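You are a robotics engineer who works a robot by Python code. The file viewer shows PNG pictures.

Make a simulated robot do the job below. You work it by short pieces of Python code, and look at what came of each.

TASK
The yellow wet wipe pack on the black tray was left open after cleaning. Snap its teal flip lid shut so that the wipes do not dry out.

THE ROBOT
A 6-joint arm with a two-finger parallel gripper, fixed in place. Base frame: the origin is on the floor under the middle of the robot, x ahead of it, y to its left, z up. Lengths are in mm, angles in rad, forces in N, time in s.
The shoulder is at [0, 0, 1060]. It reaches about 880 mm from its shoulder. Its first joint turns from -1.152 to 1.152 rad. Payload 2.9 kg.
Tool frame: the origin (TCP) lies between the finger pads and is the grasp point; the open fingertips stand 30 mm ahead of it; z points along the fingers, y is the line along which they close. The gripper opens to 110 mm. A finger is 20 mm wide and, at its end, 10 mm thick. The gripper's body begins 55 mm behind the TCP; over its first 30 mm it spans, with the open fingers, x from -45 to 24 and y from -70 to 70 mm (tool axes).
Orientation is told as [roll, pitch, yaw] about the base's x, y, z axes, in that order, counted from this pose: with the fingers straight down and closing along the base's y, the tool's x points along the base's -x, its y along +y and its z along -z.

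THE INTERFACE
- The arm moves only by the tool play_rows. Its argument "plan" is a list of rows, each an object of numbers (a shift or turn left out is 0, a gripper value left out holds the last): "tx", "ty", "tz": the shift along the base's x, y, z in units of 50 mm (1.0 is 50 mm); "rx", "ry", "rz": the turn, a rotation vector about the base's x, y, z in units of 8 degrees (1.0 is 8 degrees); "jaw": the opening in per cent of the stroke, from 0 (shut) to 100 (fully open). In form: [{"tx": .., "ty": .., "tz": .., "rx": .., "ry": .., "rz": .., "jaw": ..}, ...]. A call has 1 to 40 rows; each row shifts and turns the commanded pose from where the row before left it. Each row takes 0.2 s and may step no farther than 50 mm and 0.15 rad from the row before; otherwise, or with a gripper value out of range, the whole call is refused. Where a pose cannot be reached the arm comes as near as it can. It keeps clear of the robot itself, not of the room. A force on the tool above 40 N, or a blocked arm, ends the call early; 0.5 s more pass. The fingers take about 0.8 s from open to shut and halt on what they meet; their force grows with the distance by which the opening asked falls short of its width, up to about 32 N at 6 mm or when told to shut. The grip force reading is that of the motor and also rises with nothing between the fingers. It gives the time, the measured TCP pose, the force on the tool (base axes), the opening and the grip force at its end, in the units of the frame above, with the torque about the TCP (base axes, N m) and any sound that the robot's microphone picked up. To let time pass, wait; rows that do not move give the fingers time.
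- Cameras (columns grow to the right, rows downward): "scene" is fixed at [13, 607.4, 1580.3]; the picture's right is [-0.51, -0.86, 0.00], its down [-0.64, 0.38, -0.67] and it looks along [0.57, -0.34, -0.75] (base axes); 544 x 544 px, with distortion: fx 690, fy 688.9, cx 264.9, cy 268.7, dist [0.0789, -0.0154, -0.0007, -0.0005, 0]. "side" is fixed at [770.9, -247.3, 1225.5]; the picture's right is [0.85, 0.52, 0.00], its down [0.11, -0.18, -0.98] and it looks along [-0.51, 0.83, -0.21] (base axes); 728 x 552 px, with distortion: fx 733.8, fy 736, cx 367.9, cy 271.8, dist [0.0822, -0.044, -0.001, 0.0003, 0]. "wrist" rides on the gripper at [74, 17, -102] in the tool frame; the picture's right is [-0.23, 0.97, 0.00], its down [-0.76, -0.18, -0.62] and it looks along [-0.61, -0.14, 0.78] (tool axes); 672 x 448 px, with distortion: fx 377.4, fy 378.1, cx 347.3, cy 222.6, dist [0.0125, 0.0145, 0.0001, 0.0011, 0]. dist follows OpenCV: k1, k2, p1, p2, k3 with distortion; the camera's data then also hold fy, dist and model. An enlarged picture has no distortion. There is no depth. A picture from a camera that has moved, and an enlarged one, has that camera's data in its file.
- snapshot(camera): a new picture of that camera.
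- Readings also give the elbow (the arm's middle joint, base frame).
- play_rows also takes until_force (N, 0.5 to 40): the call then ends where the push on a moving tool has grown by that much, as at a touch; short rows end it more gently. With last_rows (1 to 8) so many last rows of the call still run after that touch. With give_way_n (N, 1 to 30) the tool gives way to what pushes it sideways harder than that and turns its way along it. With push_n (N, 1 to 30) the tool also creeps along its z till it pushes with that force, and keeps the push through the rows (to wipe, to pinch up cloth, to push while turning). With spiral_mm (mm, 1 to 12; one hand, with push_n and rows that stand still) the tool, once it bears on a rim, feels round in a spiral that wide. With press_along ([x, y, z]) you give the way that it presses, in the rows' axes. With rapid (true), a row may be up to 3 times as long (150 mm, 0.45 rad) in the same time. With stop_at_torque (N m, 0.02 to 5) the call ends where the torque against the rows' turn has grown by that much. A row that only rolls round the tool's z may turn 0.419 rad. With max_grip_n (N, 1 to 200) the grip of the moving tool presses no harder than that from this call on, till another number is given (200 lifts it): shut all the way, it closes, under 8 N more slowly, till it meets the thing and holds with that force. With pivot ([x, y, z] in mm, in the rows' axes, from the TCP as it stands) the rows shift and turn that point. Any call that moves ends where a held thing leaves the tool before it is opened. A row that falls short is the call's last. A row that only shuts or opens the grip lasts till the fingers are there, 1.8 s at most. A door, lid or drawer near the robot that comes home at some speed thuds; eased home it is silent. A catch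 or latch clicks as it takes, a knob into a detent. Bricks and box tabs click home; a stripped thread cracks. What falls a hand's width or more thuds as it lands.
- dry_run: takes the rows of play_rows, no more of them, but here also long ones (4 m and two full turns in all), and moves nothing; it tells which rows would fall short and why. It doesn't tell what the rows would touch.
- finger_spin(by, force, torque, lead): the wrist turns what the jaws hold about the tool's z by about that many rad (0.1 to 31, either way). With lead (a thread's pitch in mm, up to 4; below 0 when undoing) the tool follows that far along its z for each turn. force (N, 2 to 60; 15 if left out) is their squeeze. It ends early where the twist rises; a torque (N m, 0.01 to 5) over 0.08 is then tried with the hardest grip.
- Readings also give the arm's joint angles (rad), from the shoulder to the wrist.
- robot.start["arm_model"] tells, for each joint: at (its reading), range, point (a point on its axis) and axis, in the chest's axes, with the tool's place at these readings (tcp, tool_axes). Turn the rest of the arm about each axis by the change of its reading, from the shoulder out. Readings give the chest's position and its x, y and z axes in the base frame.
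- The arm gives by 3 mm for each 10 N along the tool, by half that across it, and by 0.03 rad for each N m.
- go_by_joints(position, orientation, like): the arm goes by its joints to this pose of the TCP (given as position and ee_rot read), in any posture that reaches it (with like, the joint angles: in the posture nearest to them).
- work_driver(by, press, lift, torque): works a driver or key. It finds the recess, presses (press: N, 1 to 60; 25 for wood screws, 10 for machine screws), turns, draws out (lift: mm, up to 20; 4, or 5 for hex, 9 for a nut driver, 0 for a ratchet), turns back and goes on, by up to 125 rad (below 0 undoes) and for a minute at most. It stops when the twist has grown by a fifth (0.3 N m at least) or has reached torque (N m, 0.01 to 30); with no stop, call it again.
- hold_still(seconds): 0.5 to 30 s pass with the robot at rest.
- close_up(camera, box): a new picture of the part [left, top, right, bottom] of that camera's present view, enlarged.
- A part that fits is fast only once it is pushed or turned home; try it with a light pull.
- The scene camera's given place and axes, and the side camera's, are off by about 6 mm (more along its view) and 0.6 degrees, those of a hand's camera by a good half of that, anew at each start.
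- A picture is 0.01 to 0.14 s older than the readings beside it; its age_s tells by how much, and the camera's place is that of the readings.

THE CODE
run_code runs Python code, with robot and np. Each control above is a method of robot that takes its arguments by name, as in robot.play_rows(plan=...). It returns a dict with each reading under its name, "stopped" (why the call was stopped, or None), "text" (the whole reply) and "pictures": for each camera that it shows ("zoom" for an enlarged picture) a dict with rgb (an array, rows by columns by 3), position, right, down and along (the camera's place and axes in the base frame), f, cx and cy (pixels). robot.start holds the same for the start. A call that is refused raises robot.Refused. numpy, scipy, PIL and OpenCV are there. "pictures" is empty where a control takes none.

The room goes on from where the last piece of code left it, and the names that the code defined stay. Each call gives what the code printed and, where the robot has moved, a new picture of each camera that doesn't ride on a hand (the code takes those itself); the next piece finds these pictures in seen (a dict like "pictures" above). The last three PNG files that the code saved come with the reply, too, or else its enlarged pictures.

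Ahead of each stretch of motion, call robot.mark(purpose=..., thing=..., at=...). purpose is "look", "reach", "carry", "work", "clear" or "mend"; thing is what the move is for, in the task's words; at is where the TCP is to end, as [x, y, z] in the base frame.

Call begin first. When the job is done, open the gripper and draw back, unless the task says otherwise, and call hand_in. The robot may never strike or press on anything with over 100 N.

Request:
begin()

```text
The code runs in /workdir/runs/start0.
time: 0.0
position: [398.5, 125.1, 1162.8]
ee_rot: [0.0, 0.0, -0.001]
contact_force: [0.5, 0.0, 0.5]
wrist_torque: [0.0, 0.0, -0.01]
opening: 110.3
finger_force: 0.1
joint angles: [-0.305, 0.218, 0.0, 1.6, 0.0, 1.323, 0.305]
elbow: [106.3, 31.4, 1412.5]
chest position: [0.3, -0.0, 1059.7]
chest axes: [[1.0, 0.0, 0.0], [0.0, 1.0, 0.0], [0.0, 0.0, 1.0]]
at 0 s; pictures: scene, side
```

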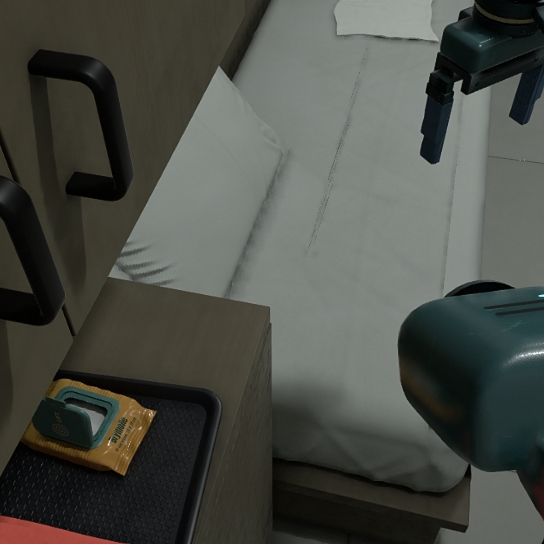

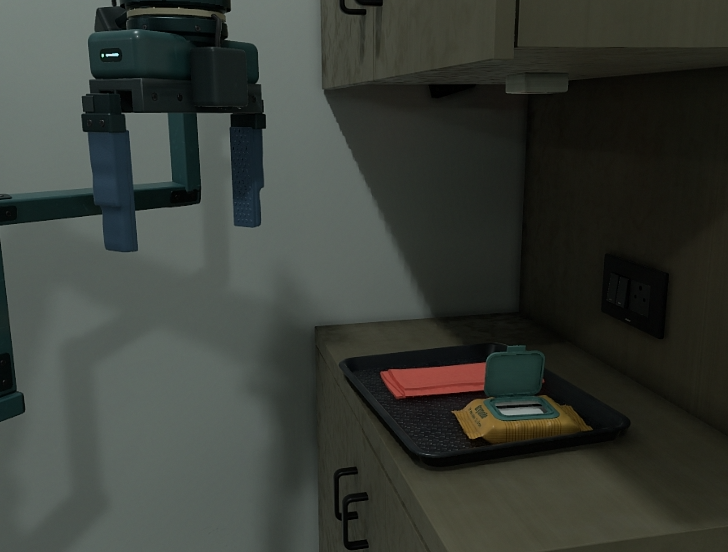

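```python
from PIL import Image
print({k:(v if k!='pictures' else None) for k,v in robot.start.items()})
for k,p in robot.start['pictures'].items():
    print(k,{a:b for a,b in p.items() if a!='rgb'})
zs=robot.close_up(camera='side',box=[440,330,600,460])['pictures']['zoom']
zc=robot.close_up(camera='scene',box=[10,350,170,500])['pictures']['zoom']
w0=robot.snapshot(camera='wrist')['pictures']['wrist']
for n,p in [('zs',zs),('zc',zc),('w0',w0)]:
    print(n,p['rgb'].shape,{a:b for a,b in p.items() if a!='rgb'})
    Image.fromarray(p['rgb']).save(n+'.png')
```

```text
{'stopped': None, 'text': 'time: 0.0\nposition: [398.5, 125.1, 1162.8]\nee_rot: [0.0, 0.0, -0.001]\ncontact_force: [0.5, 0.0, 0.5]\nwrist_torque: [0.0, 0.0, -0.01]\nopening: 110.3\nfinger_force: 0.1\njoint angles: [-0.305, 0.218, 0.0, 1.6, 0.0, 1.323, 0.305]\nelbow: [106.3, 31.4, 1412.5]\nchest position: [0.3, -0.0, 1059.7]\nchest axes: [[1.0, 0.0, 0.0], [0.0, 1.0, 0.0], [0.0, 0.0, 1.0]]', 'time': 0.0, 'position': [398.5, 125.1, 1162.8], 'ee_rot': [0.0, 0.0, -0.001], 'contact_force': [0.5, 0.0, 0.5], 'wrist_torque': [0.0, 0.0, -0.01], 'opening': 110.3, 'finger_force': 0.1, 'joint angles': [-0.305, 0.218, 0.0, 1.6, 0.0, 1.323, 0.305], 'elbow': [106.3, 31.4, 1412.5], 'chest position': [0.3, -0.0, 1059.7], 'chest axes': [[1.0, 0.0, 0.0], [0.0, 1.0, 0.0], [0.0, 0.0, 1.0]], 'pictures': None, 'arm_model': {'at': [-0.30473, 0.21782, 0.0, 1.60064, 0.0, 1.32313, 0.30456], 'range': [[-1.11701, 1.11701], [-1.46608, 2.05949], [0.0, 0.0], [0.03491, 2.56563], [-1.46608, 1.46608], [-2.00713, 2.00713], [-3.00197, 3.00197]], 'point': [[0.0, 0.0, -119.0], [0.0, 0.0, 0.0], [22.7, 7.1, 107.6], [102.8, 32.3, 352.2], [342.9, 107.8, 318.6], [398.9, 125.4, 303.8], [398.9, 125.4, 237.8]], 'axis': [[0.0, 0.0, -1.0], [-0.3, 0.954, 0.0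], [0.0, 0.0, 0.0], [-0.3, 0.954, 0.0], [-0.2339, -0.0735, -0.9695], [-0.3, 0.954, 0.0], [0.0, 0.0, -1.0]], 'slides': [False, False, False, False, False, False, False], 'tcp': [398.9, 125.4, 102.8], 'tool_axes': [[-1.0, -0.0001, 0.0], [-0.0001, 1.0, 0.0], [0.0, 0.0, -1.0]]}}
scene {'position': array([  13. ,  607.4, 1580.3]), 'right': array([-0.5104, -0.86  ,  0.    ]), 'down': array([-0.6414,  0.3806, -0.6662]), 'along': array([ 0.5729, -0.34  , -0.7458]), 'f': 690.0, 'cx': 264.9, 'cy': 268.7, 'fy': 688.9, 'dist': array([ 0.0789, -0.0154, -0.0007, -0.0005,  0.    ]), 'model': 'radial', 'age_s': 0.041}
wrist {'position': array([ 324.2,  143.7, 1264.8]), 'right': array([ 2.276e-01,  9.738e-01, -7.000e-04]), 'down': array([ 0.7616, -0.1776,  0.6232]), 'along': array([ 0.6067, -0.1425, -0.7821]), 'f': 377.4, 'cx': 347.3, 'cy': 222.6, 'fy': 378.1, 'dist': array([0.0125, 0.0145, 0.0001, 0.0011, 0.    ]), 'model': 'radial', 'age_s': 0.043}
side {'position': array([ 770.9, -247.3, 1225.5]), 'right': array([0.8533, 0.5215, 0.    ]), 'down': array([ 0.1072, -0.1755, -0.9786]), 'along': array([-0.5103,  0.835 , -0.2056]), 'f': 733.8, 'cx': 367.9, 'cy': 271.8, 'fy': 736.0, 'dist': array([ 0.0822, -0.044 , -0.001 ,  0.0003,  0.    ]), 'model': 'radial', 'age_s': 0.04}
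zs (549, 728, 3) {'position': array([ 770.9, -247.3, 1225.5]), 'right': array([0.8533, 0.5215, 0.    ]), 'down': array([ 0.1072, -0.1755, -0.9786]), 'along': array([-0.5103,  0.835 , -0.2056]), 'f': 3123.2, 'cx': -278.6, 'cy': -245.5, 'age_s': 0.04}
zc (544, 544, 3) {'position': array([  13. ,  607.4, 1580.3]), 'right': array([-0.5104, -0.86  ,  0.    ]), 'down': array([-0.6414,  0.3806, -0.6662]), 'along': array([ 0.5729, -0.34  , -0.7458]), 'f': 2374.5, 'cx': 867.1, 'cy': -261.7, 'age_s': 0.041}
w0 (448, 672, 3) {'position': array([ 324.2,  143.7, 1264.8]), 'right': array([ 2.276e-01,  9.738e-01, -7.000e-04]), 'down': array([ 0.7616, -0.1776,  0.6232]), 'along': array([ 0.6067, -0.1425, -0.7821]), 'f': 377.4, 'cx': 347.3, 'cy': 222.6, 'fy': 378.1, 'dist': array([0.0125, 0.0145, 0.0001, 0.0011, 0.    ]), 'model': 'radial', 'age_s': 0.043}
at 0 s; pictures: zs.png, zc.png, w0.png
```

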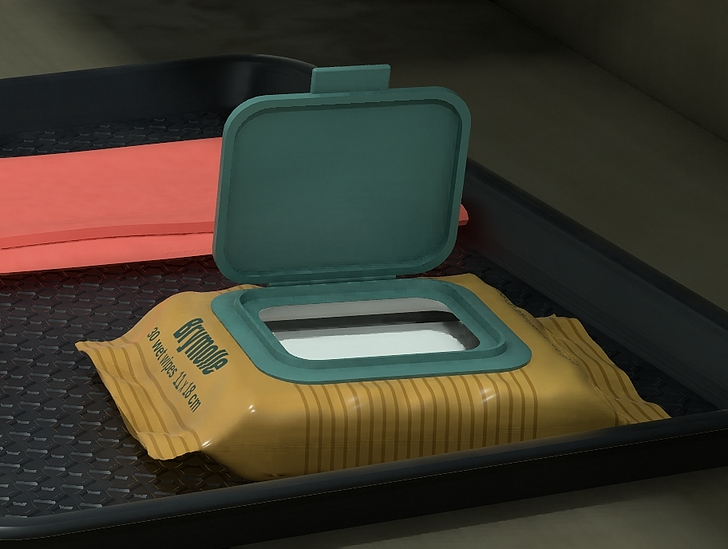

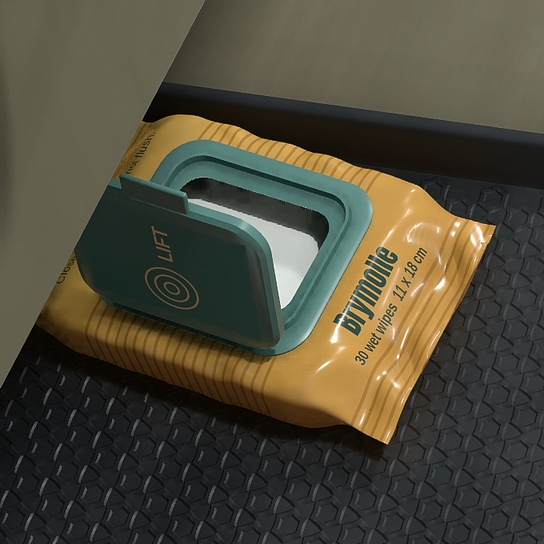

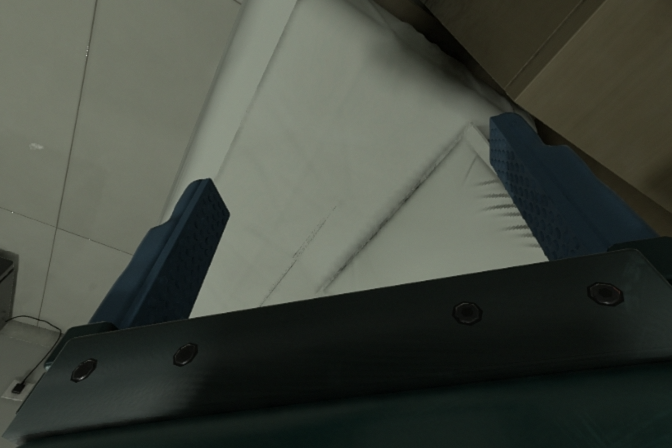

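```python
import cv2
def ray(p,u,v):
    if 'dist' in p:
        K=np.array([[p['f'],0,p['cx']],[0,p.get('fy',p['f']),p['cy']],[0,0,1]])
        x,y=cv2.undistortPoints(np.array([[[u,v]]],float),K,np.array(p['dist']))[0,0]
    else:
        x=(u-p['cx'])/p['f'];y=(v-p['cy'])/p.get('fy',p['f'])
    d=np.array(p['right'])*x+np.array(p['down'])*y+np.array(p['along'])
    return np.array(p['position'],float),d/np.linalg.norm(d)
def tri(*rs):
    A=np.zeros((3,3));b=np.zeros(3)
    for o,d in rs:
        M=np.eye(3)-np.outer(d,d);A+=M;b+=M@o
    X=np.linalg.solve(A,b)
    return X,[round(float(np.linalg.norm(np.cross(X-o,d))),1) for o,d in rs]
def proj(p,X):
    X=np.array(X,float)-p['position']
    x,y,z=X@p['right'],X@p['down'],X@p['along']
    x/=z;y/=z
    if 'dist' in p:
        k1,k2,p1,p2,k3=p['dist'];r2=x*x+y*y;s=1+k1*r2+k2*r2*r2
        x,y=x*s+2*p1*x*y+p2*(r2+2*x*x),y*s+p1*(r2+2*y*y)+2*p2*x*y
    return np.array([p['f']*x+p['cx'],p.get('fy',p['f'])*y+p['cy']])
def onz(r,z):
    o,d=r;return o+d*(z-o[2])/d[2]
def save(p,n,g=1.0,s=1):
    a=(255*(p['rgb']/255.)**g).astype(np.uint8)
    im=Image.fromarray(a)
    if s!=1: im=im.resize((int(im.width*s),int(im.height*s)),Image.BICUBIC)
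    im.save(n+'.png')
zs2=robot.close_up(camera='side',box=[465,338,585,428])['pictures']['zoom']
zc2=robot.close_up(camera='scene',box=[28,372,124,468])['pictures']['zoom']
save(zs2,'zs2',.7);save(zc2,'zc2',.7)
S=robot.start['pictures']['side'];C=robot.start['pictures']['scene']
save(C,'C',.6,2)
```

```text
at 0 s; pictures: zs2.png, zc2.png, C.png
```

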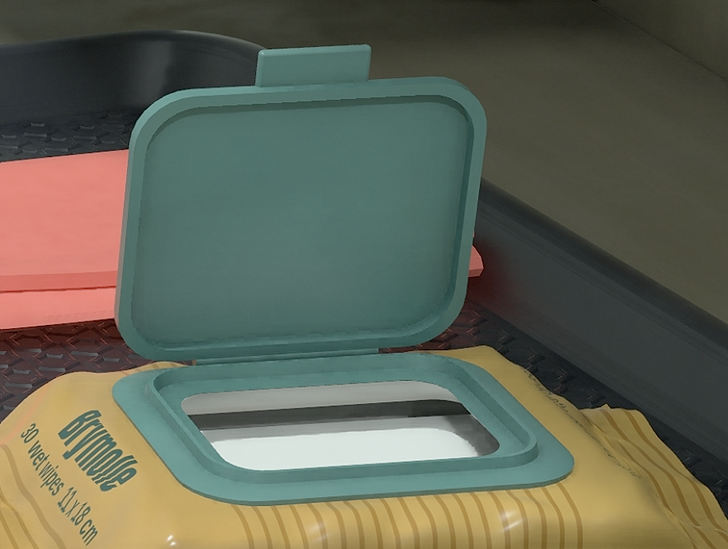

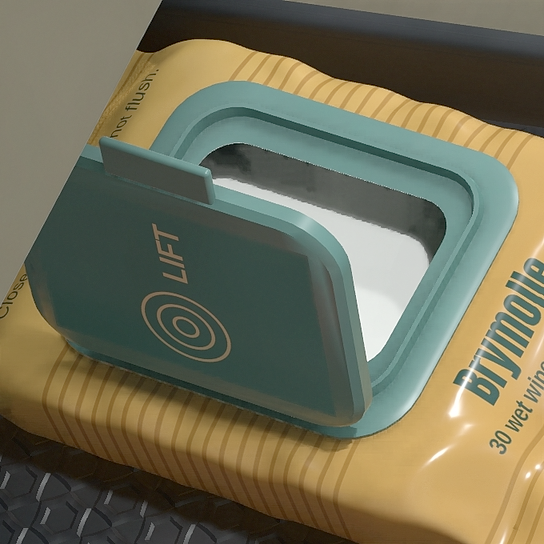

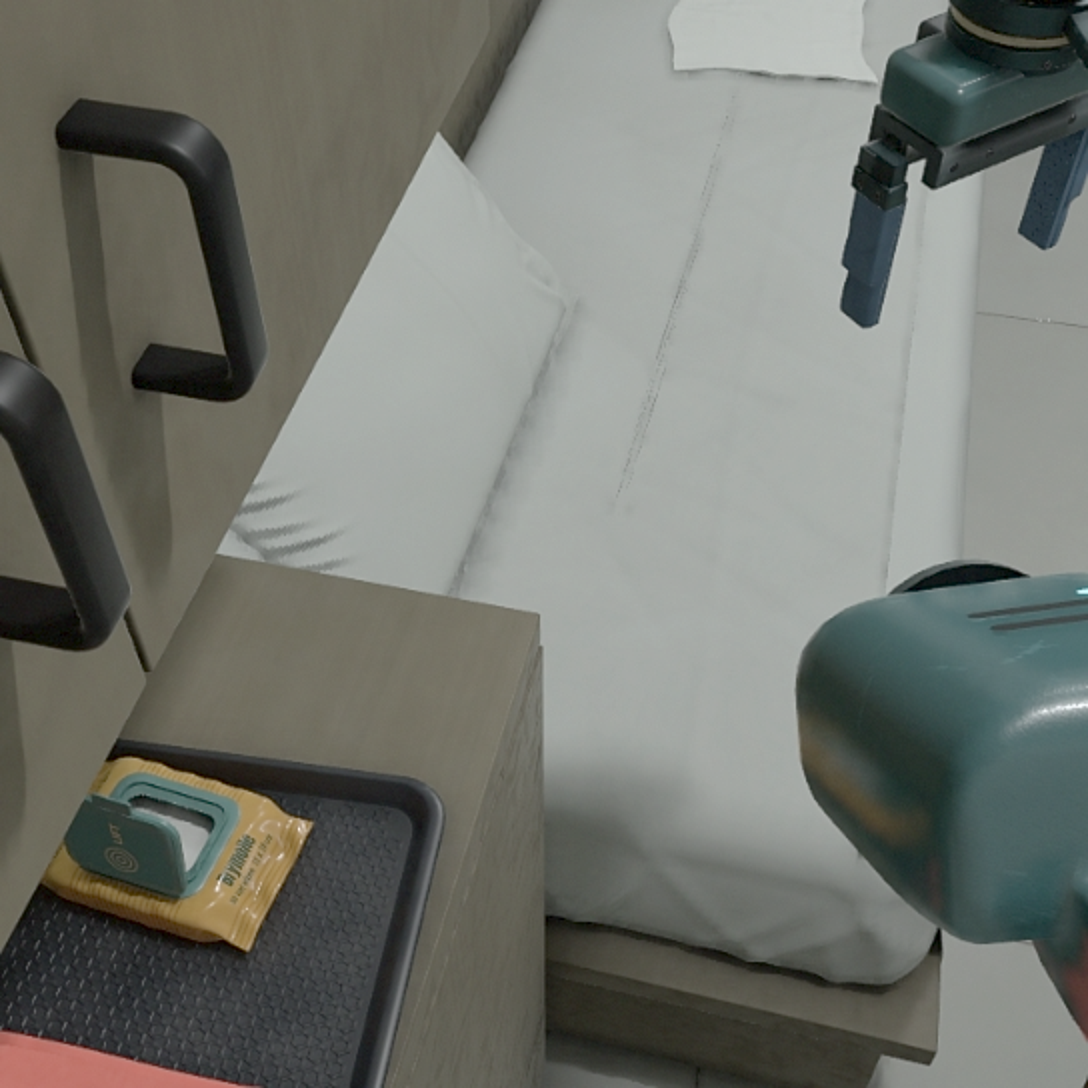

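```python
np.set_printoptions(precision=1,suppress=True)
tA=tri(ray(zs2,261,50),ray(zc2,208,172));print('tabA',tA)
tB=tri(ray(zs2,369,45),ray(zc2,103,138));print('tabB',tB)
print('corner far',tri(ray(zs,77,343),ray(zc,388,444)))
print('corner near',tri(ray(zs,156,459),ray(zc,495,226)))
print('fingertip', tri(ray(S,248,226),ray(C,431,161)), tri(ray(S,121,251),ray(C,520,121)))
for y in (125+60,125-60): print(proj(S,[398.5,y,1132.8]),proj(C,[398.5,y,1132.8]))
save(S,'S',.6,2)
```

```text
tabA (array([454.9, 595.5, 942.2]), [6.0, 6.0])
tabB (array([472.6, 610. , 942. ]), [6.4, 6.4])
corner far (array([392.7, 569.1, 852.4]), [5.7, 5.7])
corner near (array([447.5, 505. , 852.8]), [5.0, 5.0])
fingertip (array([ 389.5,  194.3, 1141.3]), [0.5, 0.5]) (array([ 392.3,   71. , 1140.1]), [1.9, 1.9])
[248.8 239.3] [430.5 159.5]
[124.  265.4] [520.  121.6]
at 0 s; pictures: S.png
```

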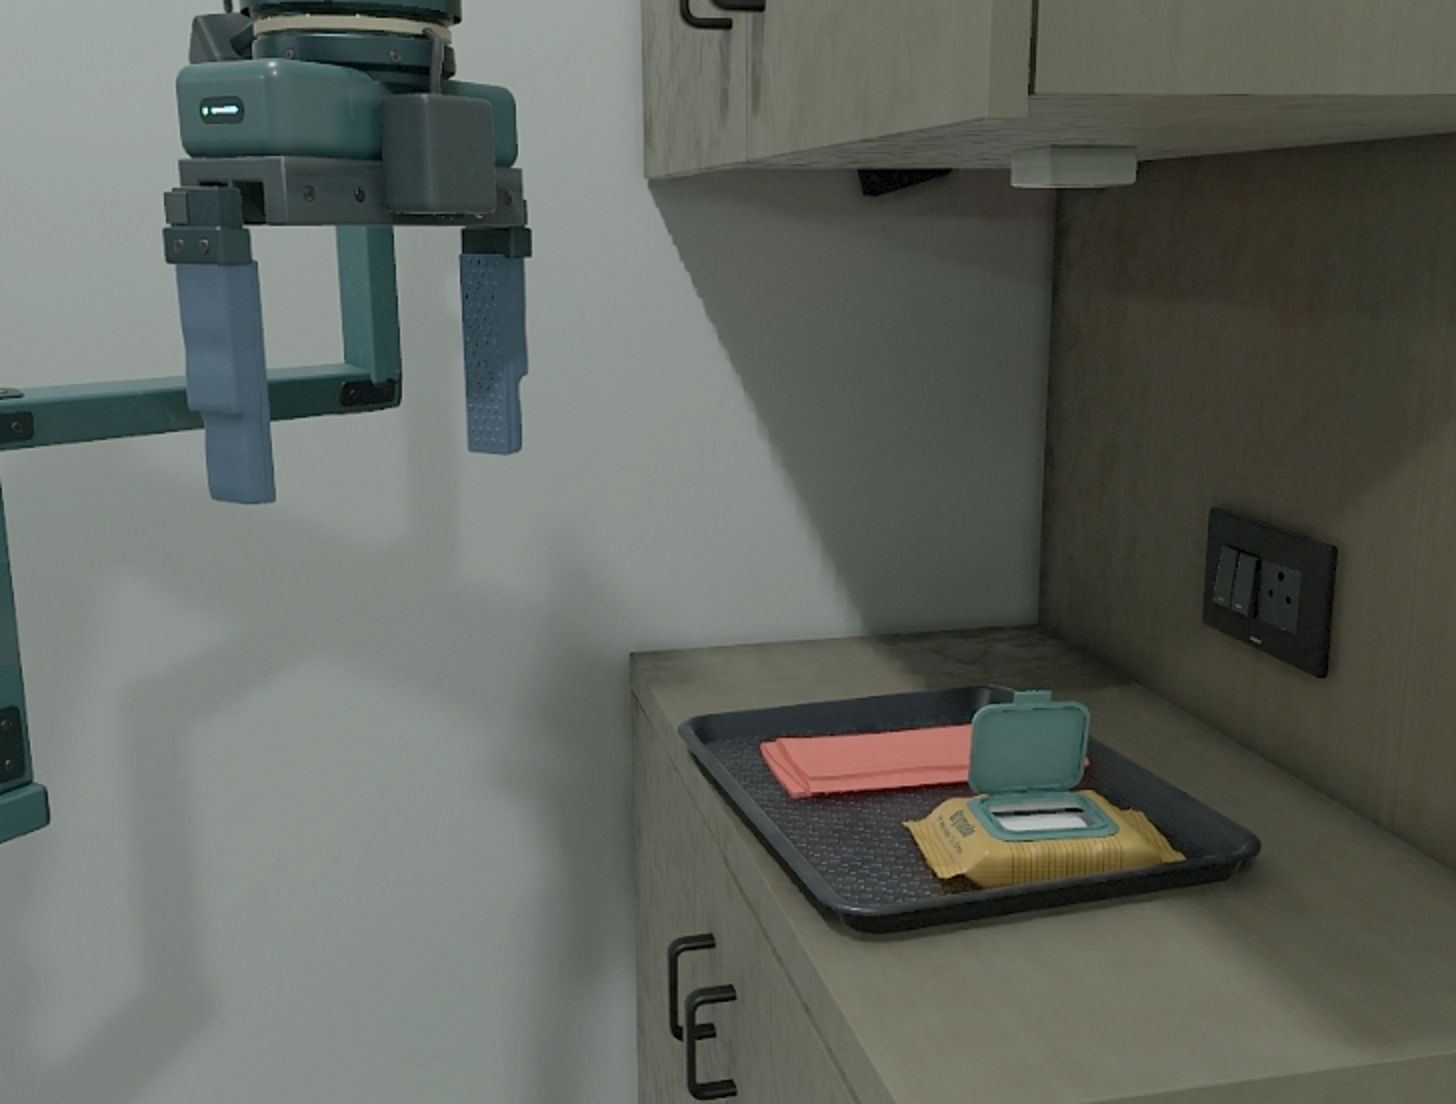

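```python
cc=tri(ray(S,495.5,59),ray(C,220,65.5));print('cupboard corner',cc)
zc_=cc[0][2]
print('cupboard edge pts',onz(ray(C,108,277),zc_),onz(ray(C,0,476),zc_),onz(ray(S,324,90),zc_))
print('counter corner?',onz(ray(C,270,307),835),onz(ray(S,315,326),835),onz(ray(S,520,313),835),onz(ray(S,448,551),835),onz(ray(S,727,436),835))
print('tray corner',tri(ray(S,424,458),ray(C,216,393)))
for uv in [(424,458),(630,422),(340,362),(500,343)]: print(onz(ray(S,*uv),860))
print('cloth',[onz(ray(S,*uv),848) for uv in [(397,398),(544,382),(381,372)]])
print('lamp under cupboard',onz(ray(S,537,73),zc_))
from scipy.spatial.transform import Rotation as Rot
R0=np.diag([-1.,1,-1])
def Rtool(yaw,tilt):
    return Rot.from_euler('z',yaw,degrees=True)*Rot.from_euler('y',-tilt,degrees=True)
def rows_to(p0,r0,p1,r1,n,jaw=None):
    rv=(r1*r0.inv()).as_rotvec(degrees=True)/8/n; d=(np.array(p1,float)-p0)/50/n
    r=dict(tx=d[0],ty=d[1],tz=d[2],rx=rv[0],ry=rv[1],rz=rv[2])
    r={k:float(v) for k,v in r.items()}
    if jaw is not None:r['jaw']=jaw
    return [dict(r) for _ in range(n)]
P0=np.array(robot.start['position']);Q0=Rot.from_euler('xyz',robot.start['ee_rot'])
for tilt in (30,35):
    Q=Rtool(40,tilt); print((Q.as_matrix()@R0)[:,2]*100)
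    pl=rows_to(P0,Q0,[385,520,1010],Q,12)+rows_to(np.array([385,520,1010]),Q,[432,620,945],Q,4)+rows_to(np.array([432,620,945]),Q,[480,565,895],Q,3)
    print(robot.dry_run(plan=pl)['text'])
```

```text
cupboard corner (array([ 508.4,  369.7, 1258.8]), [18.8, 18.8])
cupboard edge pts [ 303.4  547.4 1258.8] [ 209.3  640.5 1258.8] [ 208.1  564.3 1258.8]
counter corner? [520.9 297.8 835. ] [-22.2 856.2 835. ] [ 278.5 1152.6  835. ] [513.3 315.2 835. ] [699.1 725.9 835. ]
tray corner (array([427.6, 431.5, 855.3]), [1.3, 1.3])
[432.6 424.2 860. ]
[600.8 644.6 860. ]
[176.1 644.2 860. ]
[348.3 863.4 860. ]
cloth [array([307.3, 588.1, 848. ]), array([458.4, 755.5, 848. ]), array([235.3, 667.2, 848. ])]
lamp under cupboard [ 566.1  348.  1258.8]
[ 38.3  32.1 -86.6]
every row is in reach
[ 43.9  36.9 -81.9]
every row is in reach
at 0 s; pictures: scene, side
```

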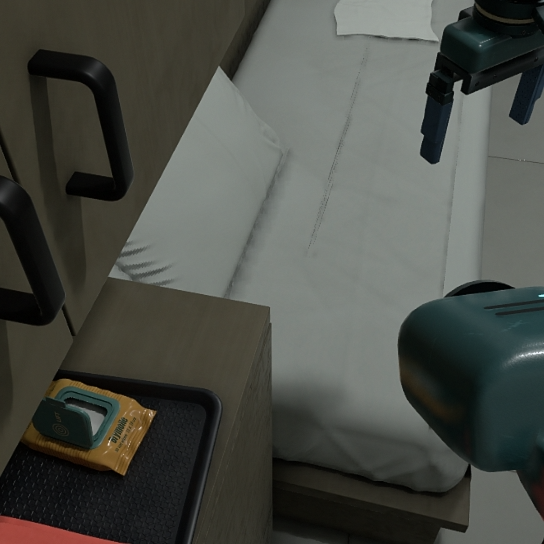

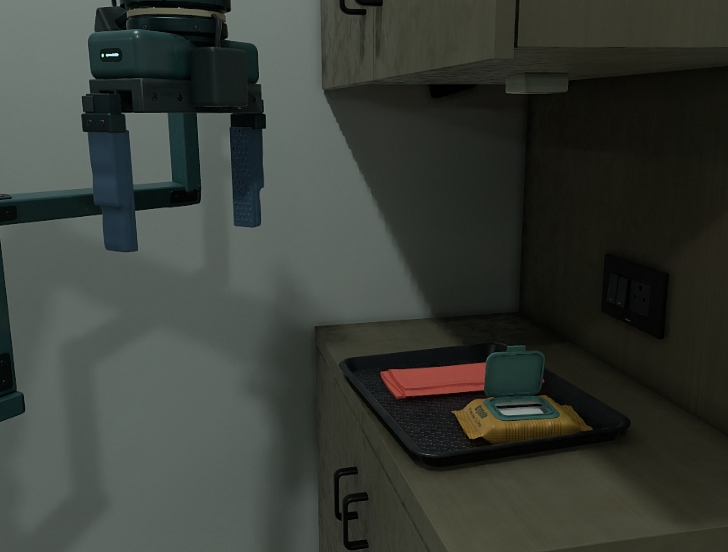

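```python
o1,a=ray(C,220,65.5);_,b=ray(C,0,476);n=np.cross(a,b);n/=np.linalg.norm(n)
E=[]
for uv in [(324,90),(495.5,59)]:
    o,d=ray(S,*uv);t=((o1-o)@n)/(d@n);E.append(o+t*d);print(E[-1],proj(C,E[-1]))
zb=E[1][2]
print('side bottom edge',onz(ray(S,515,59),zb))
for uv in [(505,73),(568,73),(505,92),(568,92)]:
    o,d=ray(S,*uv);print('lamp',[ (o+d*t) for t in (800,900,1000)])
am=robot.start['arm_model']
def fk(q):
    pts=np.array(am['point'],float);ax=np.array(am['axis'],float);tcp=np.array(am['tcp'],float);T=np.array(am['tool_axes'],float).T
    for i in range(7):
        if np.linalg.norm(ax[i])<.5: continue
        R=Rot.from_rotvec(ax[i]/np.linalg.norm(ax[i])*(q[i]-am['at'][i])).as_matrix();c=pts[i].copy()
        pts[i+1:]=(pts[i+1:]-c)@R.T+c;ax[i+1:]=ax[i+1:]@R.T;tcp=R@(tcp-c)+c;T=R@T
    off=np.array([0,0,1060.])
    return pts+off,tcp+off,T
from scipy.optimize import least_squares
def ik(p,Q,q0):
    idx=[0,1,3,4,5,6]
    def f(x):
        q=np.zeros(7);q[idx]=x;_,t,T=fk(q)
        return np.r_[t-p,200*Rot.from_matrix(T@(Q.as_matrix()@R0).T).as_rotvec()]
    s=least_squares(f,np.array(q0)[idx]);q=np.zeros(7);q[idx]=s.x;return q,s.cost
q=np.array(am['at'])
for tilt in (30,35):
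  for p in ([385,520,1010],[432,620,945],[480,565,895]):
    q,c=ik(np.array(p,float),Rtool(40,tilt),q);pts,_,_=fk(q);print(tilt,p,list(np.round(q,2)),round(c,2),'elbow',pts[3],'wrist',pts[5])
```

```text
[  51.5  790.1 1268. ] [-431.8 1261.3]
[ 551.3  296.2 1267.1] [257.2  -6. ]
side bottom edge [ 563.2  305.3 1267.1]
lamp [array([ 481.1,  497.1, 1268.3]), array([ 444.8,  590.2, 1273.7]), array([ 408.6,  683.2, 1279. ])]
lamp [array([ 539.8,  517.5, 1267.1]), array([ 510.9,  613.1, 1272.3]), array([ 482. ,  708.7, 1277.4])]
lamp [array([ 481.6,  498.2, 1249.6]), array([ 445.4,  591.3, 1252.6]), array([ 409.2,  684.5, 1255.6])]
lamp [array([ 540.7,  518.5, 1248.7]), array([ 511.9,  614.2, 1251.6]), array([ 483.2,  710. , 1254.5])]
30 [385, 520, 1010] [np.float64(-0.99), np.float64(0.73), np.float64(0.0), np.float64(1.37), np.float64(0.17), np.float64(0.53), np.float64(0.17)] 0.0 elbow [ 144.5  222.5 1315.5] wrist [ 308.   455.4 1184.1]
30 [432, 620, 945] [np.float64(-1.02), np.float64(1.18), np.float64(0.0), np.float64(0.65), np.float64(0.23), np.float64(0.79), np.float64(0.12)] 0.0 elbow [ 182.8  299.6 1171.8] wrist [ 355.   555.4 1119.1]
30 [480, 565, 895] [np.float64(-0.9), np.float64(1.16), np.float64(0.0), np.float64(0.86), np.float64(0.12), np.float64(0.6), np.float64(0.11)] 0.0 elbow [ 215.5  274.1 1178.8] wrist [ 403.   500.4 1069.1]
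35 [385, 520, 1010] [np.float64(-1.01), np.float64(0.7), np.float64(0.0), np.float64(1.45), np.float64(0.19), np.float64(0.39), np.float64(0.18)] 0.0 elbow [ 138.9  218.7 1321.8] wrist [ 296.7  445.9 1174.6]
35 [432, 620, 945] [np.float64(-1.03), np.float64(1.12), np.float64(0.0), np.float64(0.81), np.float64(0.23), np.float64(0.61), np.float64(0.14)] 0.0 elbow [ 176.8  294.6 1192.6] wrist [ 343.7  545.9 1109.6]
35 [480, 565, 895] [np.float64(-0.91), np.float64(1.12), np.float64(0.0), np.float64(0.98), np.float64(0.13), np.float64(0.44), np.float64(0.12)] 0.0 elbow [ 210.9  271.4 1192.2] wrist [ 391.7  490.9 1059.6]
at 0 s; pictures: none, as the robot has not moved
```

```python
YAW=40.
U=np.array([np.cos(np.radians(YAW)),np.sin(np.radians(YAW)),0]);Vv=np.array([U[1],-U[0],0]);Z=np.array([0,0,1.])
def W(u,v,z): return u*U+v*Vv+z*Z
def L(p): p=np.array(p,float);return np.array([p@U,p@Vv,p[2]])
Q=Rtool(YAW,35)
def rows_from(ps,qs,jaw=None):
    out=[]
    for i in range(1,len(ps)):
        d=(ps[i]-ps[i-1])/50;rv=(qs[i]*qs[i-1].inv()).as_rotvec(degrees=True)/8
        r={k:float(x) for k,x in zip(('tx','ty','tz','rx','ry','rz'),np.r_[d,rv])}
        if jaw is not None:r['jaw']=float(jaw[i-1] if hasattr(jaw,'__len__') else jaw)
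        out.append(r)
    return out
def ease(n):
    t=np.linspace(0,1,n+1);return t*t*(3-2*t)
PV=W(600,-100,1010)
s=ease(13);rv=(Q*Q0.inv()).as_rotvec()
ps=[P0+(PV-P0)*k for k in s];qs=[Rot.from_rotvec(rv*k)*Q0 for k in s]
q=np.array(am['at'])
for p,qq in list(zip(ps,qs))[::2]+[(ps[-1],qs[-1])]:
    q,c=ik(p,qq,q);pts,_,_=fk(q);w=pts[5];print(p,'wrist',w,'ahead of cupboard',round((845-w[0]-w[1])/2**.5))
plan=rows_from(ps,qs,jaw=np.clip(np.linspace(88,-56,13),0,100))
d=robot.dry_run(plan=plan);print(d['text'])
if 'every row is in reach' in d['text']:
    robot.mark(purpose='reach',thing='teal flip lid of the wet wipe pack',at=[float(x) for x in PV])
    r=robot.play_rows(plan=plan);print(r['text']);CMD=PV.copy()
    w1=robot.snapshot(camera='wrist')['pictures']['wrist'];save(w1,'w1',.7,1.5)
```

```text
[ 398.5  125.1 1162.8] wrist [ 398.5  125.1 1363.8] ahead of cupboard 227
[ 398.3  146.6 1153.1] wrist [ 390.9  143.7 1353.9] ahead of cupboard 220
[ 397.8  201.2 1128.3] wrist [ 372.1  189.6 1327.3] ahead of cupboard 200
[ 397.1  274.3 1095.2] wrist [ 349.2  248.2 1288.7] ahead of cupboard 175
[ 396.4  351.  1060.4] wrist [ 328.7  306.8 1244.5] ahead of cupboard 148
[ 395.8  416.7 1030.7] wrist [ 314.6  355.2 1204. ] ahead of cupboard 124
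[ 395.4  456.6 1012.6] wrist [ 307.9  384.1 1178.4] ahead of cupboard 108
[ 395.3  462.3 1010. ] wrist [ 307.   388.2 1174.6] ahead of cupboard 106
every row is in reach
time: 3.1
position: [396.0, 463.1, 1010.0]
ee_rot: [0.001, -0.611, 0.701]
contact_force: [-0.9, 0.5, -0.3]
wrist_torque: [0.0, -0.03, 0.01]
opening: 0.2
finger_force: 24.8
joint angles: [-0.916, 0.606, 0.0, 1.635, 0.126, 0.297, 0.14]
elbow: [141.3, 183.9, 1347.7]
joints allow a turn about the tool's z of: [2.793, -3.142]
chest position: [0.3, -0.0, 1059.7]
chest axes: [[1.0, 0.0, 0.0], [0.0, 1.0, 0.0], [0.0, 0.0, 1.0]]
at 3 s; pictures: scene, side, w1.png
```

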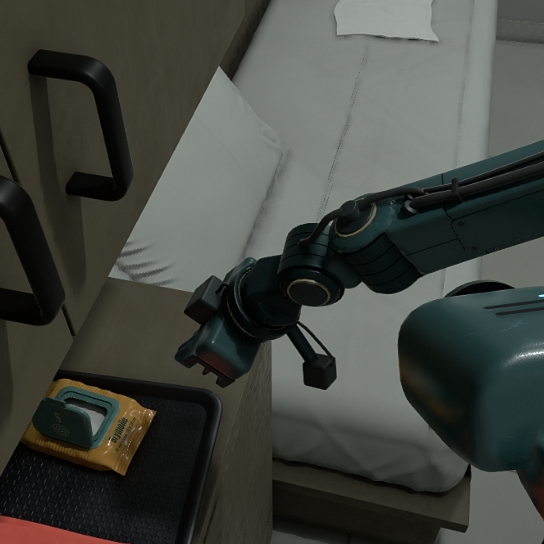

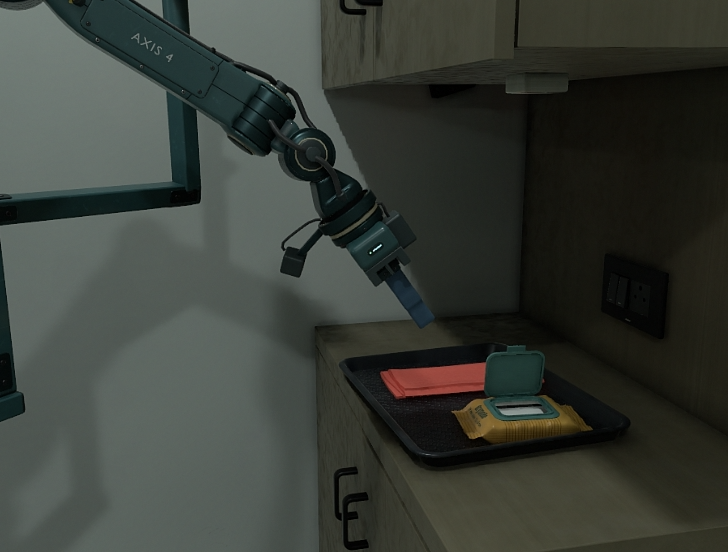

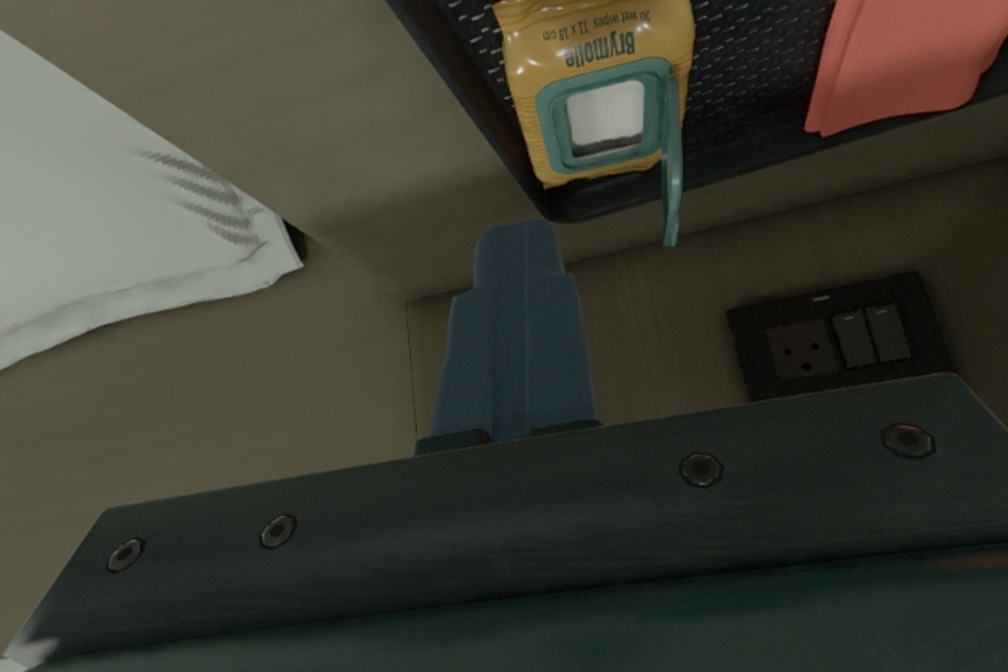

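```python
r1=r
zw=robot.close_up(camera='wrist',box=[270,0,525,170])['pictures']['zoom'];save(zw,'zw',.7,2)
zsf=robot.close_up(camera='side',box=[360,250,480,340])['pictures']['zoom'];save(zsf,'zsf',.6)
zcf=robot.close_up(camera='scene',box=[160,310,250,400])['pictures']['zoom'];save(zcf,'zcf',.5)
def tool(r,x):
    return np.array(r['position'])+Rot.from_euler('xyz',r['ee_rot']).as_matrix()@R0@np.array(x,float)
for x in [(10,10,30),(10,-10,30),(-10,10,30),(-10,-10,30),(10,0,30),(10,0,0)]:
    X=tool(r1,x);print(x,proj(zw,X)*2,proj(zsf,X),proj(zcf,X))
print(proj(zw,tA[0])*2,proj(zw,tB[0])*2)
```

```text
(10, 10, 30) [501.3 737.6] [353.4 520.4] [146.  362.2]
(10, -10, 30) [233.  794.6] [377.  551.5] [192.2 270.4]
(-10, 10, 30) [552.3 967.2] [438.7 458.5] [ 51.2 297.7]
(-10, -10, 30) [ 303.7 1015.7] [464.3 488.1] [ 99.4 206.4]
(10, 0, 30) [365.8 766.4] [365.1 535.8] [169.3 315.9]
(10, 0, 0) [358.3 996.9] [276.5 413.1] [252.1 260.8]
[987.3 835.6] [970.1 902.9]
at 3 s; pictures: zw.png, zsf.png, zcf.png
```

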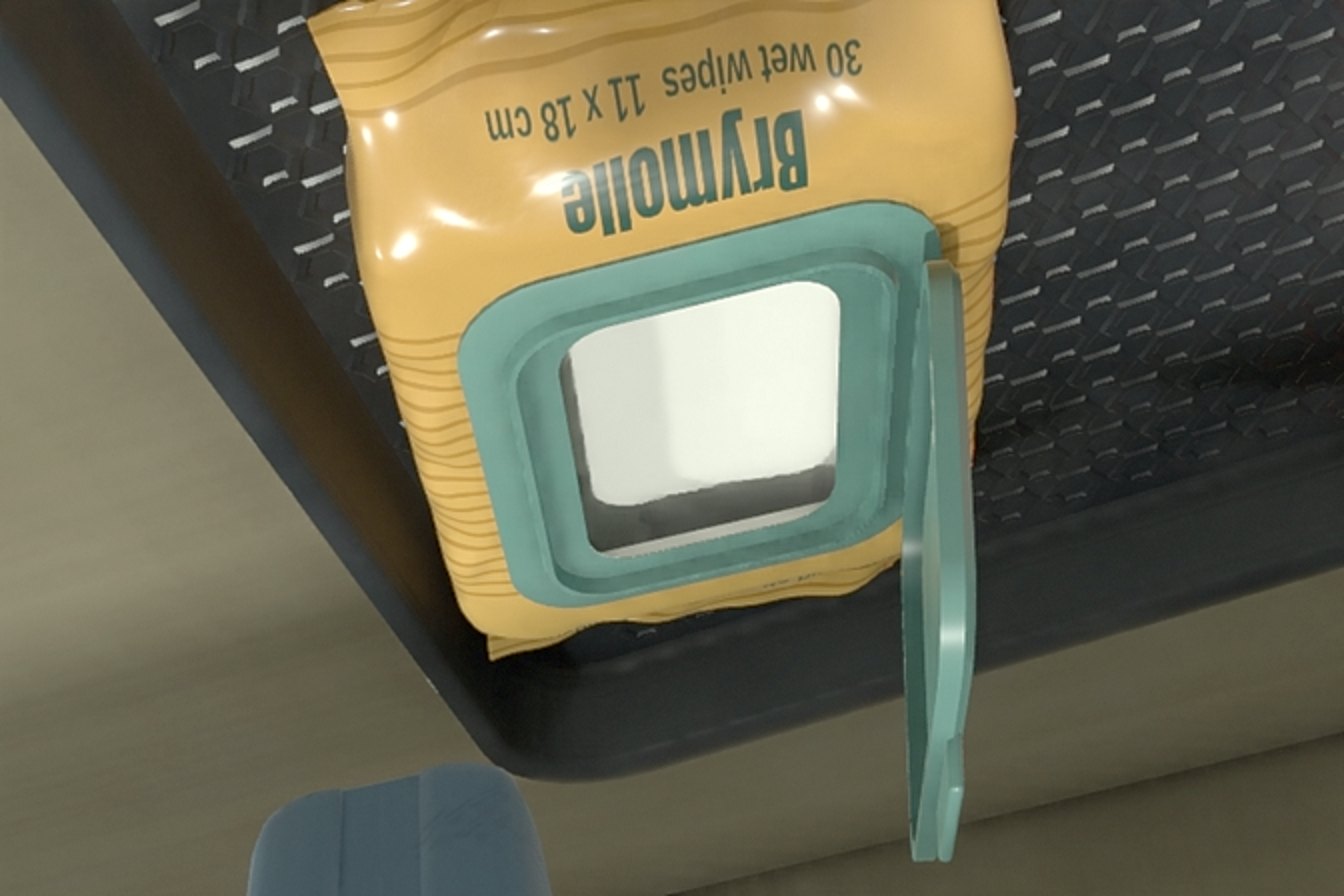

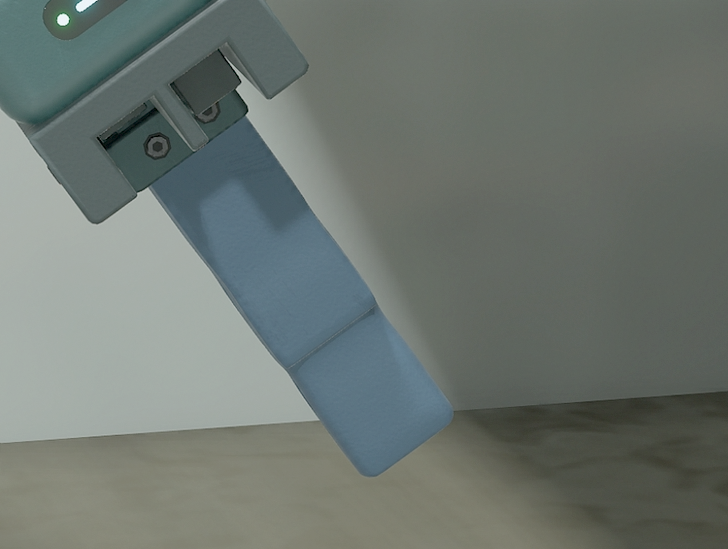

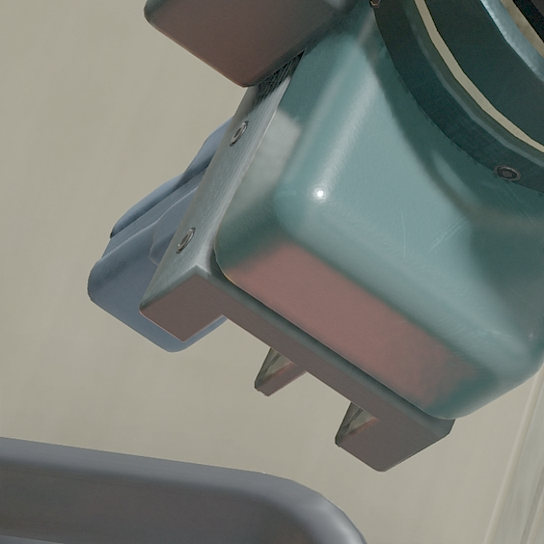

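```python
def adj(p,x):
    R=Rot.from_rotvec(np.radians(x[3:6])).as_matrix();p=dict(p)
    p['position']=np.array(p['position'])+x[:3]
    for k in('right','down','along'):p[k]=R@np.array(p[k])
    return p
h=lambda a,b:(a/2-.25,b/2-.25)
obs={'tabA':[(0,zs2,(261,50)),(1,zc2,(208,172)),(2,zw,h(957,790))],
'tabB':[(0,zs2,(369,45)),(1,zc2,(103,138)),(2,zw,h(945,860))],
'cn':[(0,zs,(156,459)),(1,zc,(495,226)),(2,zw,h(307,20))],
'cf':[(0,zs,(77,343)),(1,zc,(388,444))],
'cr':[(0,zs,(670,417)),(2,zw,h(490,659))],
'3':[(0,zs,(153,333)),(1,zc,(361,360)),(2,zw,h(853,57))],
'm':[(0,zs,(195,406)),(1,zc,(422,253)),(2,zw,h(497,125))]}
known=[(0,zsf,(368,482),tool(r1,(10,-10,30))),(0,zsf,(458,415),tool(r1,(-10,-10,30))),
(1,zcf,(172,358),tool(r1,(10,10,30))),(1,zcf,(82,295),tool(r1,(-10,10,30))),(2,zw,h(380,782),tool(r1,(9.3,0,29.5))),
(0,S,(247,226),[398.5,185,1132.8]),(0,S,(121,251),[398.5,65,1132.8]),(1,C,(431,160),[398.5,185,1132.8]),(1,C,(520,120),[398.5,65,1132.8])]
names=list(obs)
def res(x):
    cs=x[:18].reshape(3,6);X=x[18:].reshape(-1,3);o=[]
    for i,sg in enumerate((1,1,.55)):o+=list(cs[i,:3]/(6*sg))+list(cs[i,3:]/(.5*sg))
    for j,nm in enumerate(names):
        for c,p,uv in obs[nm]:
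            a,d=ray(adj(p,cs[c]),*uv);o+=list(np.cross(X[j]-a,d)/.6)
    for c,p,uv,Y in known:
        a,d=ray(adj(p,cs[c]),*uv);o+=list(np.cross(np.array(Y)-a,d)/1.)
    return np.array(o)
x0=np.r_[np.zeros(18),np.concatenate([tri(*[ray(p,*uv) for c,p,uv in obs[n]])[0] for n in names])]
sol=least_squares(res,x0);cs=sol.x[:18].reshape(3,6);XX=dict(zip(names,sol.x[18:].reshape(-1,3)))
print(sol.cost,cs)
for n in names:print(n,XX[n],L(XX[n]))
zwA=adj(zw,cs[2]);zsA=adj(zs2,cs[0]);zcA=adj(zc2,cs[1])
# top views at several heights
def ortho(p,z,u0=690,v0=-185,n=110,s=5):
    im=np.zeros((n*s,n*s,3),np.uint8);g=np.arange(n*s)/s
    vv,uu=np.meshgrid(v0+g,u0+n-g)
    X=uu[...,None]*U+vv[...,None]*Vv+z*Z-p['position']
    zz=X@p['along'];mx=p['f']*(X@p['right'])/zz+p['cx'];my=p['f']*(X@p['down'])/zz+p['cy']
    im=cv2.remap((255*(p['rgb']/255.)**.7).astype(np.uint8),mx.astype('f'),my.astype('f'),cv2.INTER_LINEAR)
    for k in range(0,n,10):
        cv2.line(im,(0,k*s),(n*s,k*s),(255,0,255),1);cv2.putText(im,str(u0+n-k),(0,k*s+10),0,.35,(255,255,255))
        cv2.line(im,((k+5)*s,0),((k+5)*s,n*s),(255,0,255),1);cv2.putText(im,str(v0+k+5),((k+5)*s,n*s-5),0,.35,(255,255,255))
    return im
Image.fromarray(np.hstack([ortho(p,868) for p in (zwA,zsA,zcA)])).save('o.png')
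```

```text
5.699089653636128 [[ 2.4  0.8 -4.6 -0.5 -0.2  0.1]
 [-4.7  2.8  4.2  0.4 -0.4 -0.2]
 [-1.4 -1.7  0.4 -0.1  0.2 -0. ]]
tabA [460.8 598.5 930.4] [ 737.7 -162.2  930.4]
tabB [478.6 613.3 930.4] [ 760.8 -162.2  930.4]
cn [453.4 506.5 840.7] [672.9 -96.6 840.7]
cf [398.  572.2 838.9] [ 672.6 -182.5  838.9]
cr [569.4 604.5 842.7] [824.8 -97.  842.7]
3 [424.7 568.5 849.7] [ 690.8 -162.5  849.7]
m [453.5 533.7 846.3] [ 690.5 -117.3  846.3]
at 3 s; pictures: o.png
```

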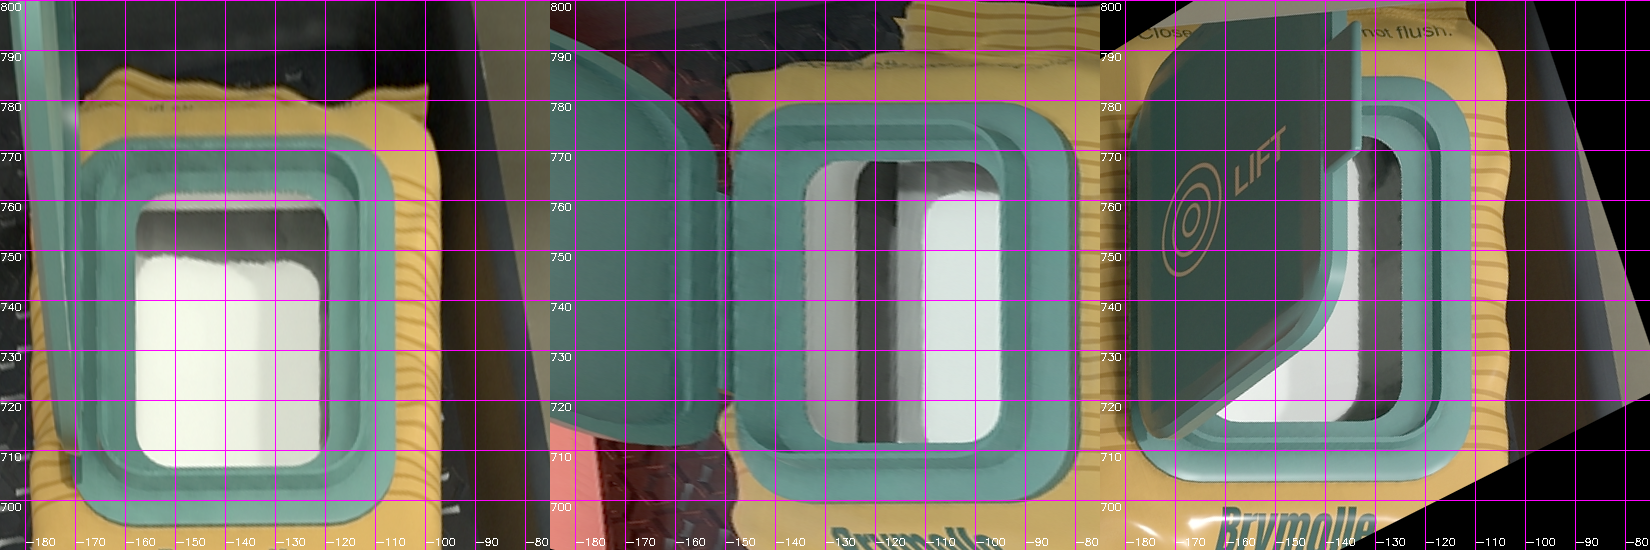

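```python
Image.fromarray(np.hstack([ortho(p,857) for p in (zwA,zsA,zcA)])).save('o.png')
def onu(r,u):
    o,d=r;return L(o+d*(u-o@U)/(d@U))
def onv(r,v):
    o,d=r;return L(o+d*(v-o@Vv)/(d@Vv))
print('lid near edge',[onu(ray(zwA,*h(*uv)),712.5) for uv in [(933,400),(966,400),(938,560),(974,560)]])
print('hinge',[onv(ray(zsA,*uv),-170) for uv in [(193,363),(380,352)]])
print('lid top',[onv(ray(zsA,*uv),-160) for uv in [(310,83)]],'sides',[onv(ray(zsA,*uv),-164) for uv in [(124,230),(479,200)]])
print('target',onv(ray(zcA,185,327),-169))
```

```text
lid near edge [array([ 712.5, -166.4,  886.6]), array([ 712.5, -170.5,  887.7]), array([ 712.5, -162.2,  910. ]), array([ 712.5, -166.5,  911.1])]
hinge [array([ 728.4, -170. ,  859.4]), array([ 769.5, -170. ,  859.3])]
lid top [array([ 747.7, -160. ,  923.6])] sides [array([ 710.4, -164. ,  892.2]), array([ 787.3, -164. ,  894.5])]
target [ 753.7 -169.   873. ]
at 3 s; pictures: o.png
```

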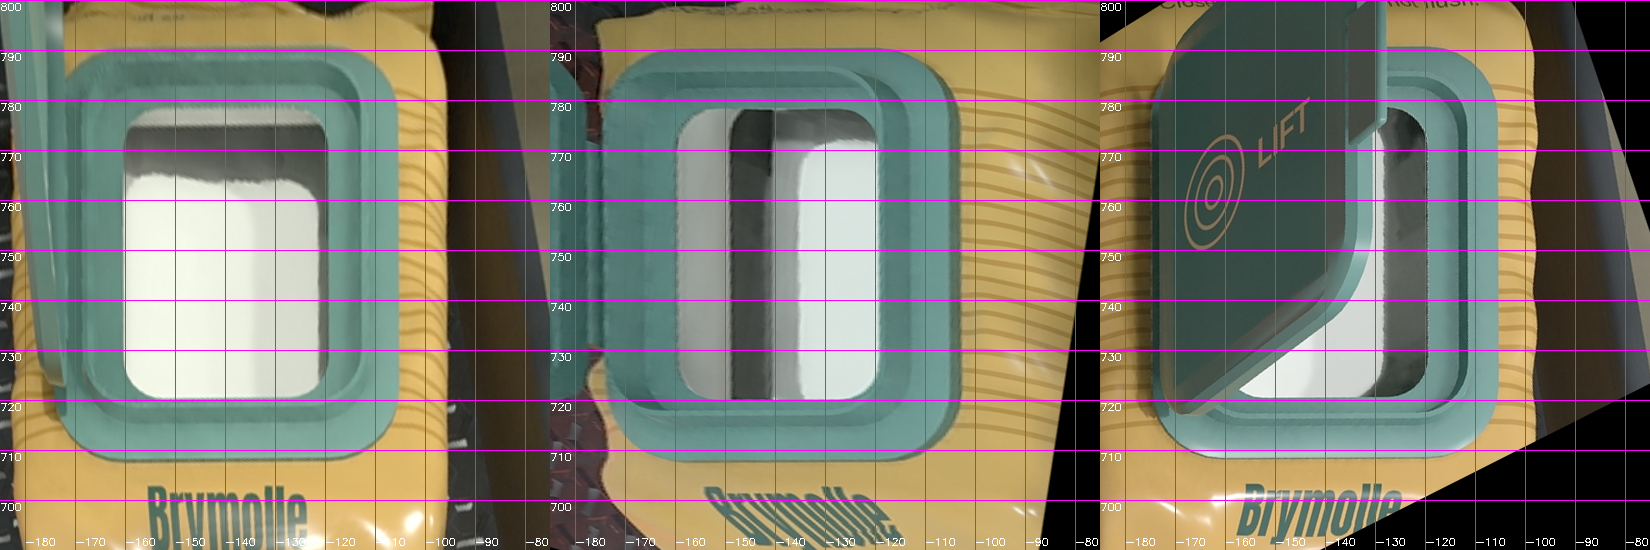

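```python
HV,HZ,UC=-172.5,859.,740.3
def arc(phi,R):
    f=np.radians(phi);return np.array([UC,HV+R*np.cos(f)-3*np.sin(f)-9,HZ+R*np.sin(f)+3*np.cos(f)+29.3])
B=np.array([L(CMD),[665,-165,990],[740.3,-232,948],arc(80,53)+[0,-2,0]])
def bez(t): return (1-t)**3*B[0]+3*t*(1-t)**2*B[1]+3*t*t*(1-t)*B[2]+t**3*B[3]
ts=[0,.03,.11,.22,.35,.49,.62,.74,.85,.94,1]
path=[bez(t) for t in ts]+[arc(ph,np.interp(ph,[0,80],[57,53])) for ph in (73,64,55,46,37,29,22,17,14)]
# clearance of the fingers from the open lid on the way in
f=np.radians(80)
lid=np.array([[u,HV+s_*np.cos(f)-t*np.sin(f),HZ+s_*np.sin(f)+t*np.cos(f)] for u in np.arange(711,788,2.) for s_ in np.arange(0,73,2.) for t in(-1.5,3) if s_<=64 or 736<u<762])
RT=Q.as_matrix()@R0
fing=np.array([L(RT@[x,y*(10 if z>6 else 16),z]) for x in(-10,0,10) for y in(-1,0,1) for z in range(-54,31,6)])
from scipy.spatial.distance import cdist
q=np.array(r1['joint angles'])
for p in path[:12]:
    q,c=ik(W(*p),Q,q);pts,_,_=fk(q);w=pts[5]
    print(p,'gap',round(cdist(fing+p,lid).min(),1),'wrist z',round(w[2]),'ahead',round((850-w[0]-w[1])/2**.5),'j1',round(q[0],2))
plan=rows_from([W(*p) for p in path],[Q]*len(path),jaw=0)
print(path[-1],robot.dry_run(plan=plan)['text'])
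```

```text
[ 600. -100. 1010.] gap 121.0 wrist z 1175 ahead 109 j1 -0.92
[ 605.9 -105.9 1008.1] gap 113.4 wrist z 1173 ahead 103 j1 -0.93
[ 621.7 -121.4 1002.7] gap 93.5 wrist z 1167 ahead 86 j1 -0.95
[ 643.5 -141.9  994.2] gap 68.6 wrist z 1159 ahead 62 j1 -0.98
[ 668.4 -163.7  983.4] gap 44.3 wrist z 1148 ahead 36 j1 -1.01
[ 692.9 -182.4  971.5] gap 22.2 wrist z 1136 ahead 10 j1 -1.03
[ 712.4 -193.7  961. ] gap 21.0 wrist z 1126 ahead -11 j1 -1.03
[ 726.5 -197.4  952.6] gap 22.7 wrist z 1117 ahead -25 j1 -1.03
[ 735.5 -194.1  946.3] gap 17.2 wrist z 1111 ahead -34 j1 -1.02
[ 739.5 -185.8  942.6] gap 7.4 wrist z 1107 ahead -37 j1 -1.01
[ 740.3 -177.3  941. ] gap 0.9 wrist z 1106 ahead -37 j1 -0.99
[ 740.3 -168.8  940.2] gap 0.6 wrist z 1105 ahead -36 j1 -0.98
[ 740.3 -127.6  904.8] every row is in reach
at 3 s; pictures: scene, side
```

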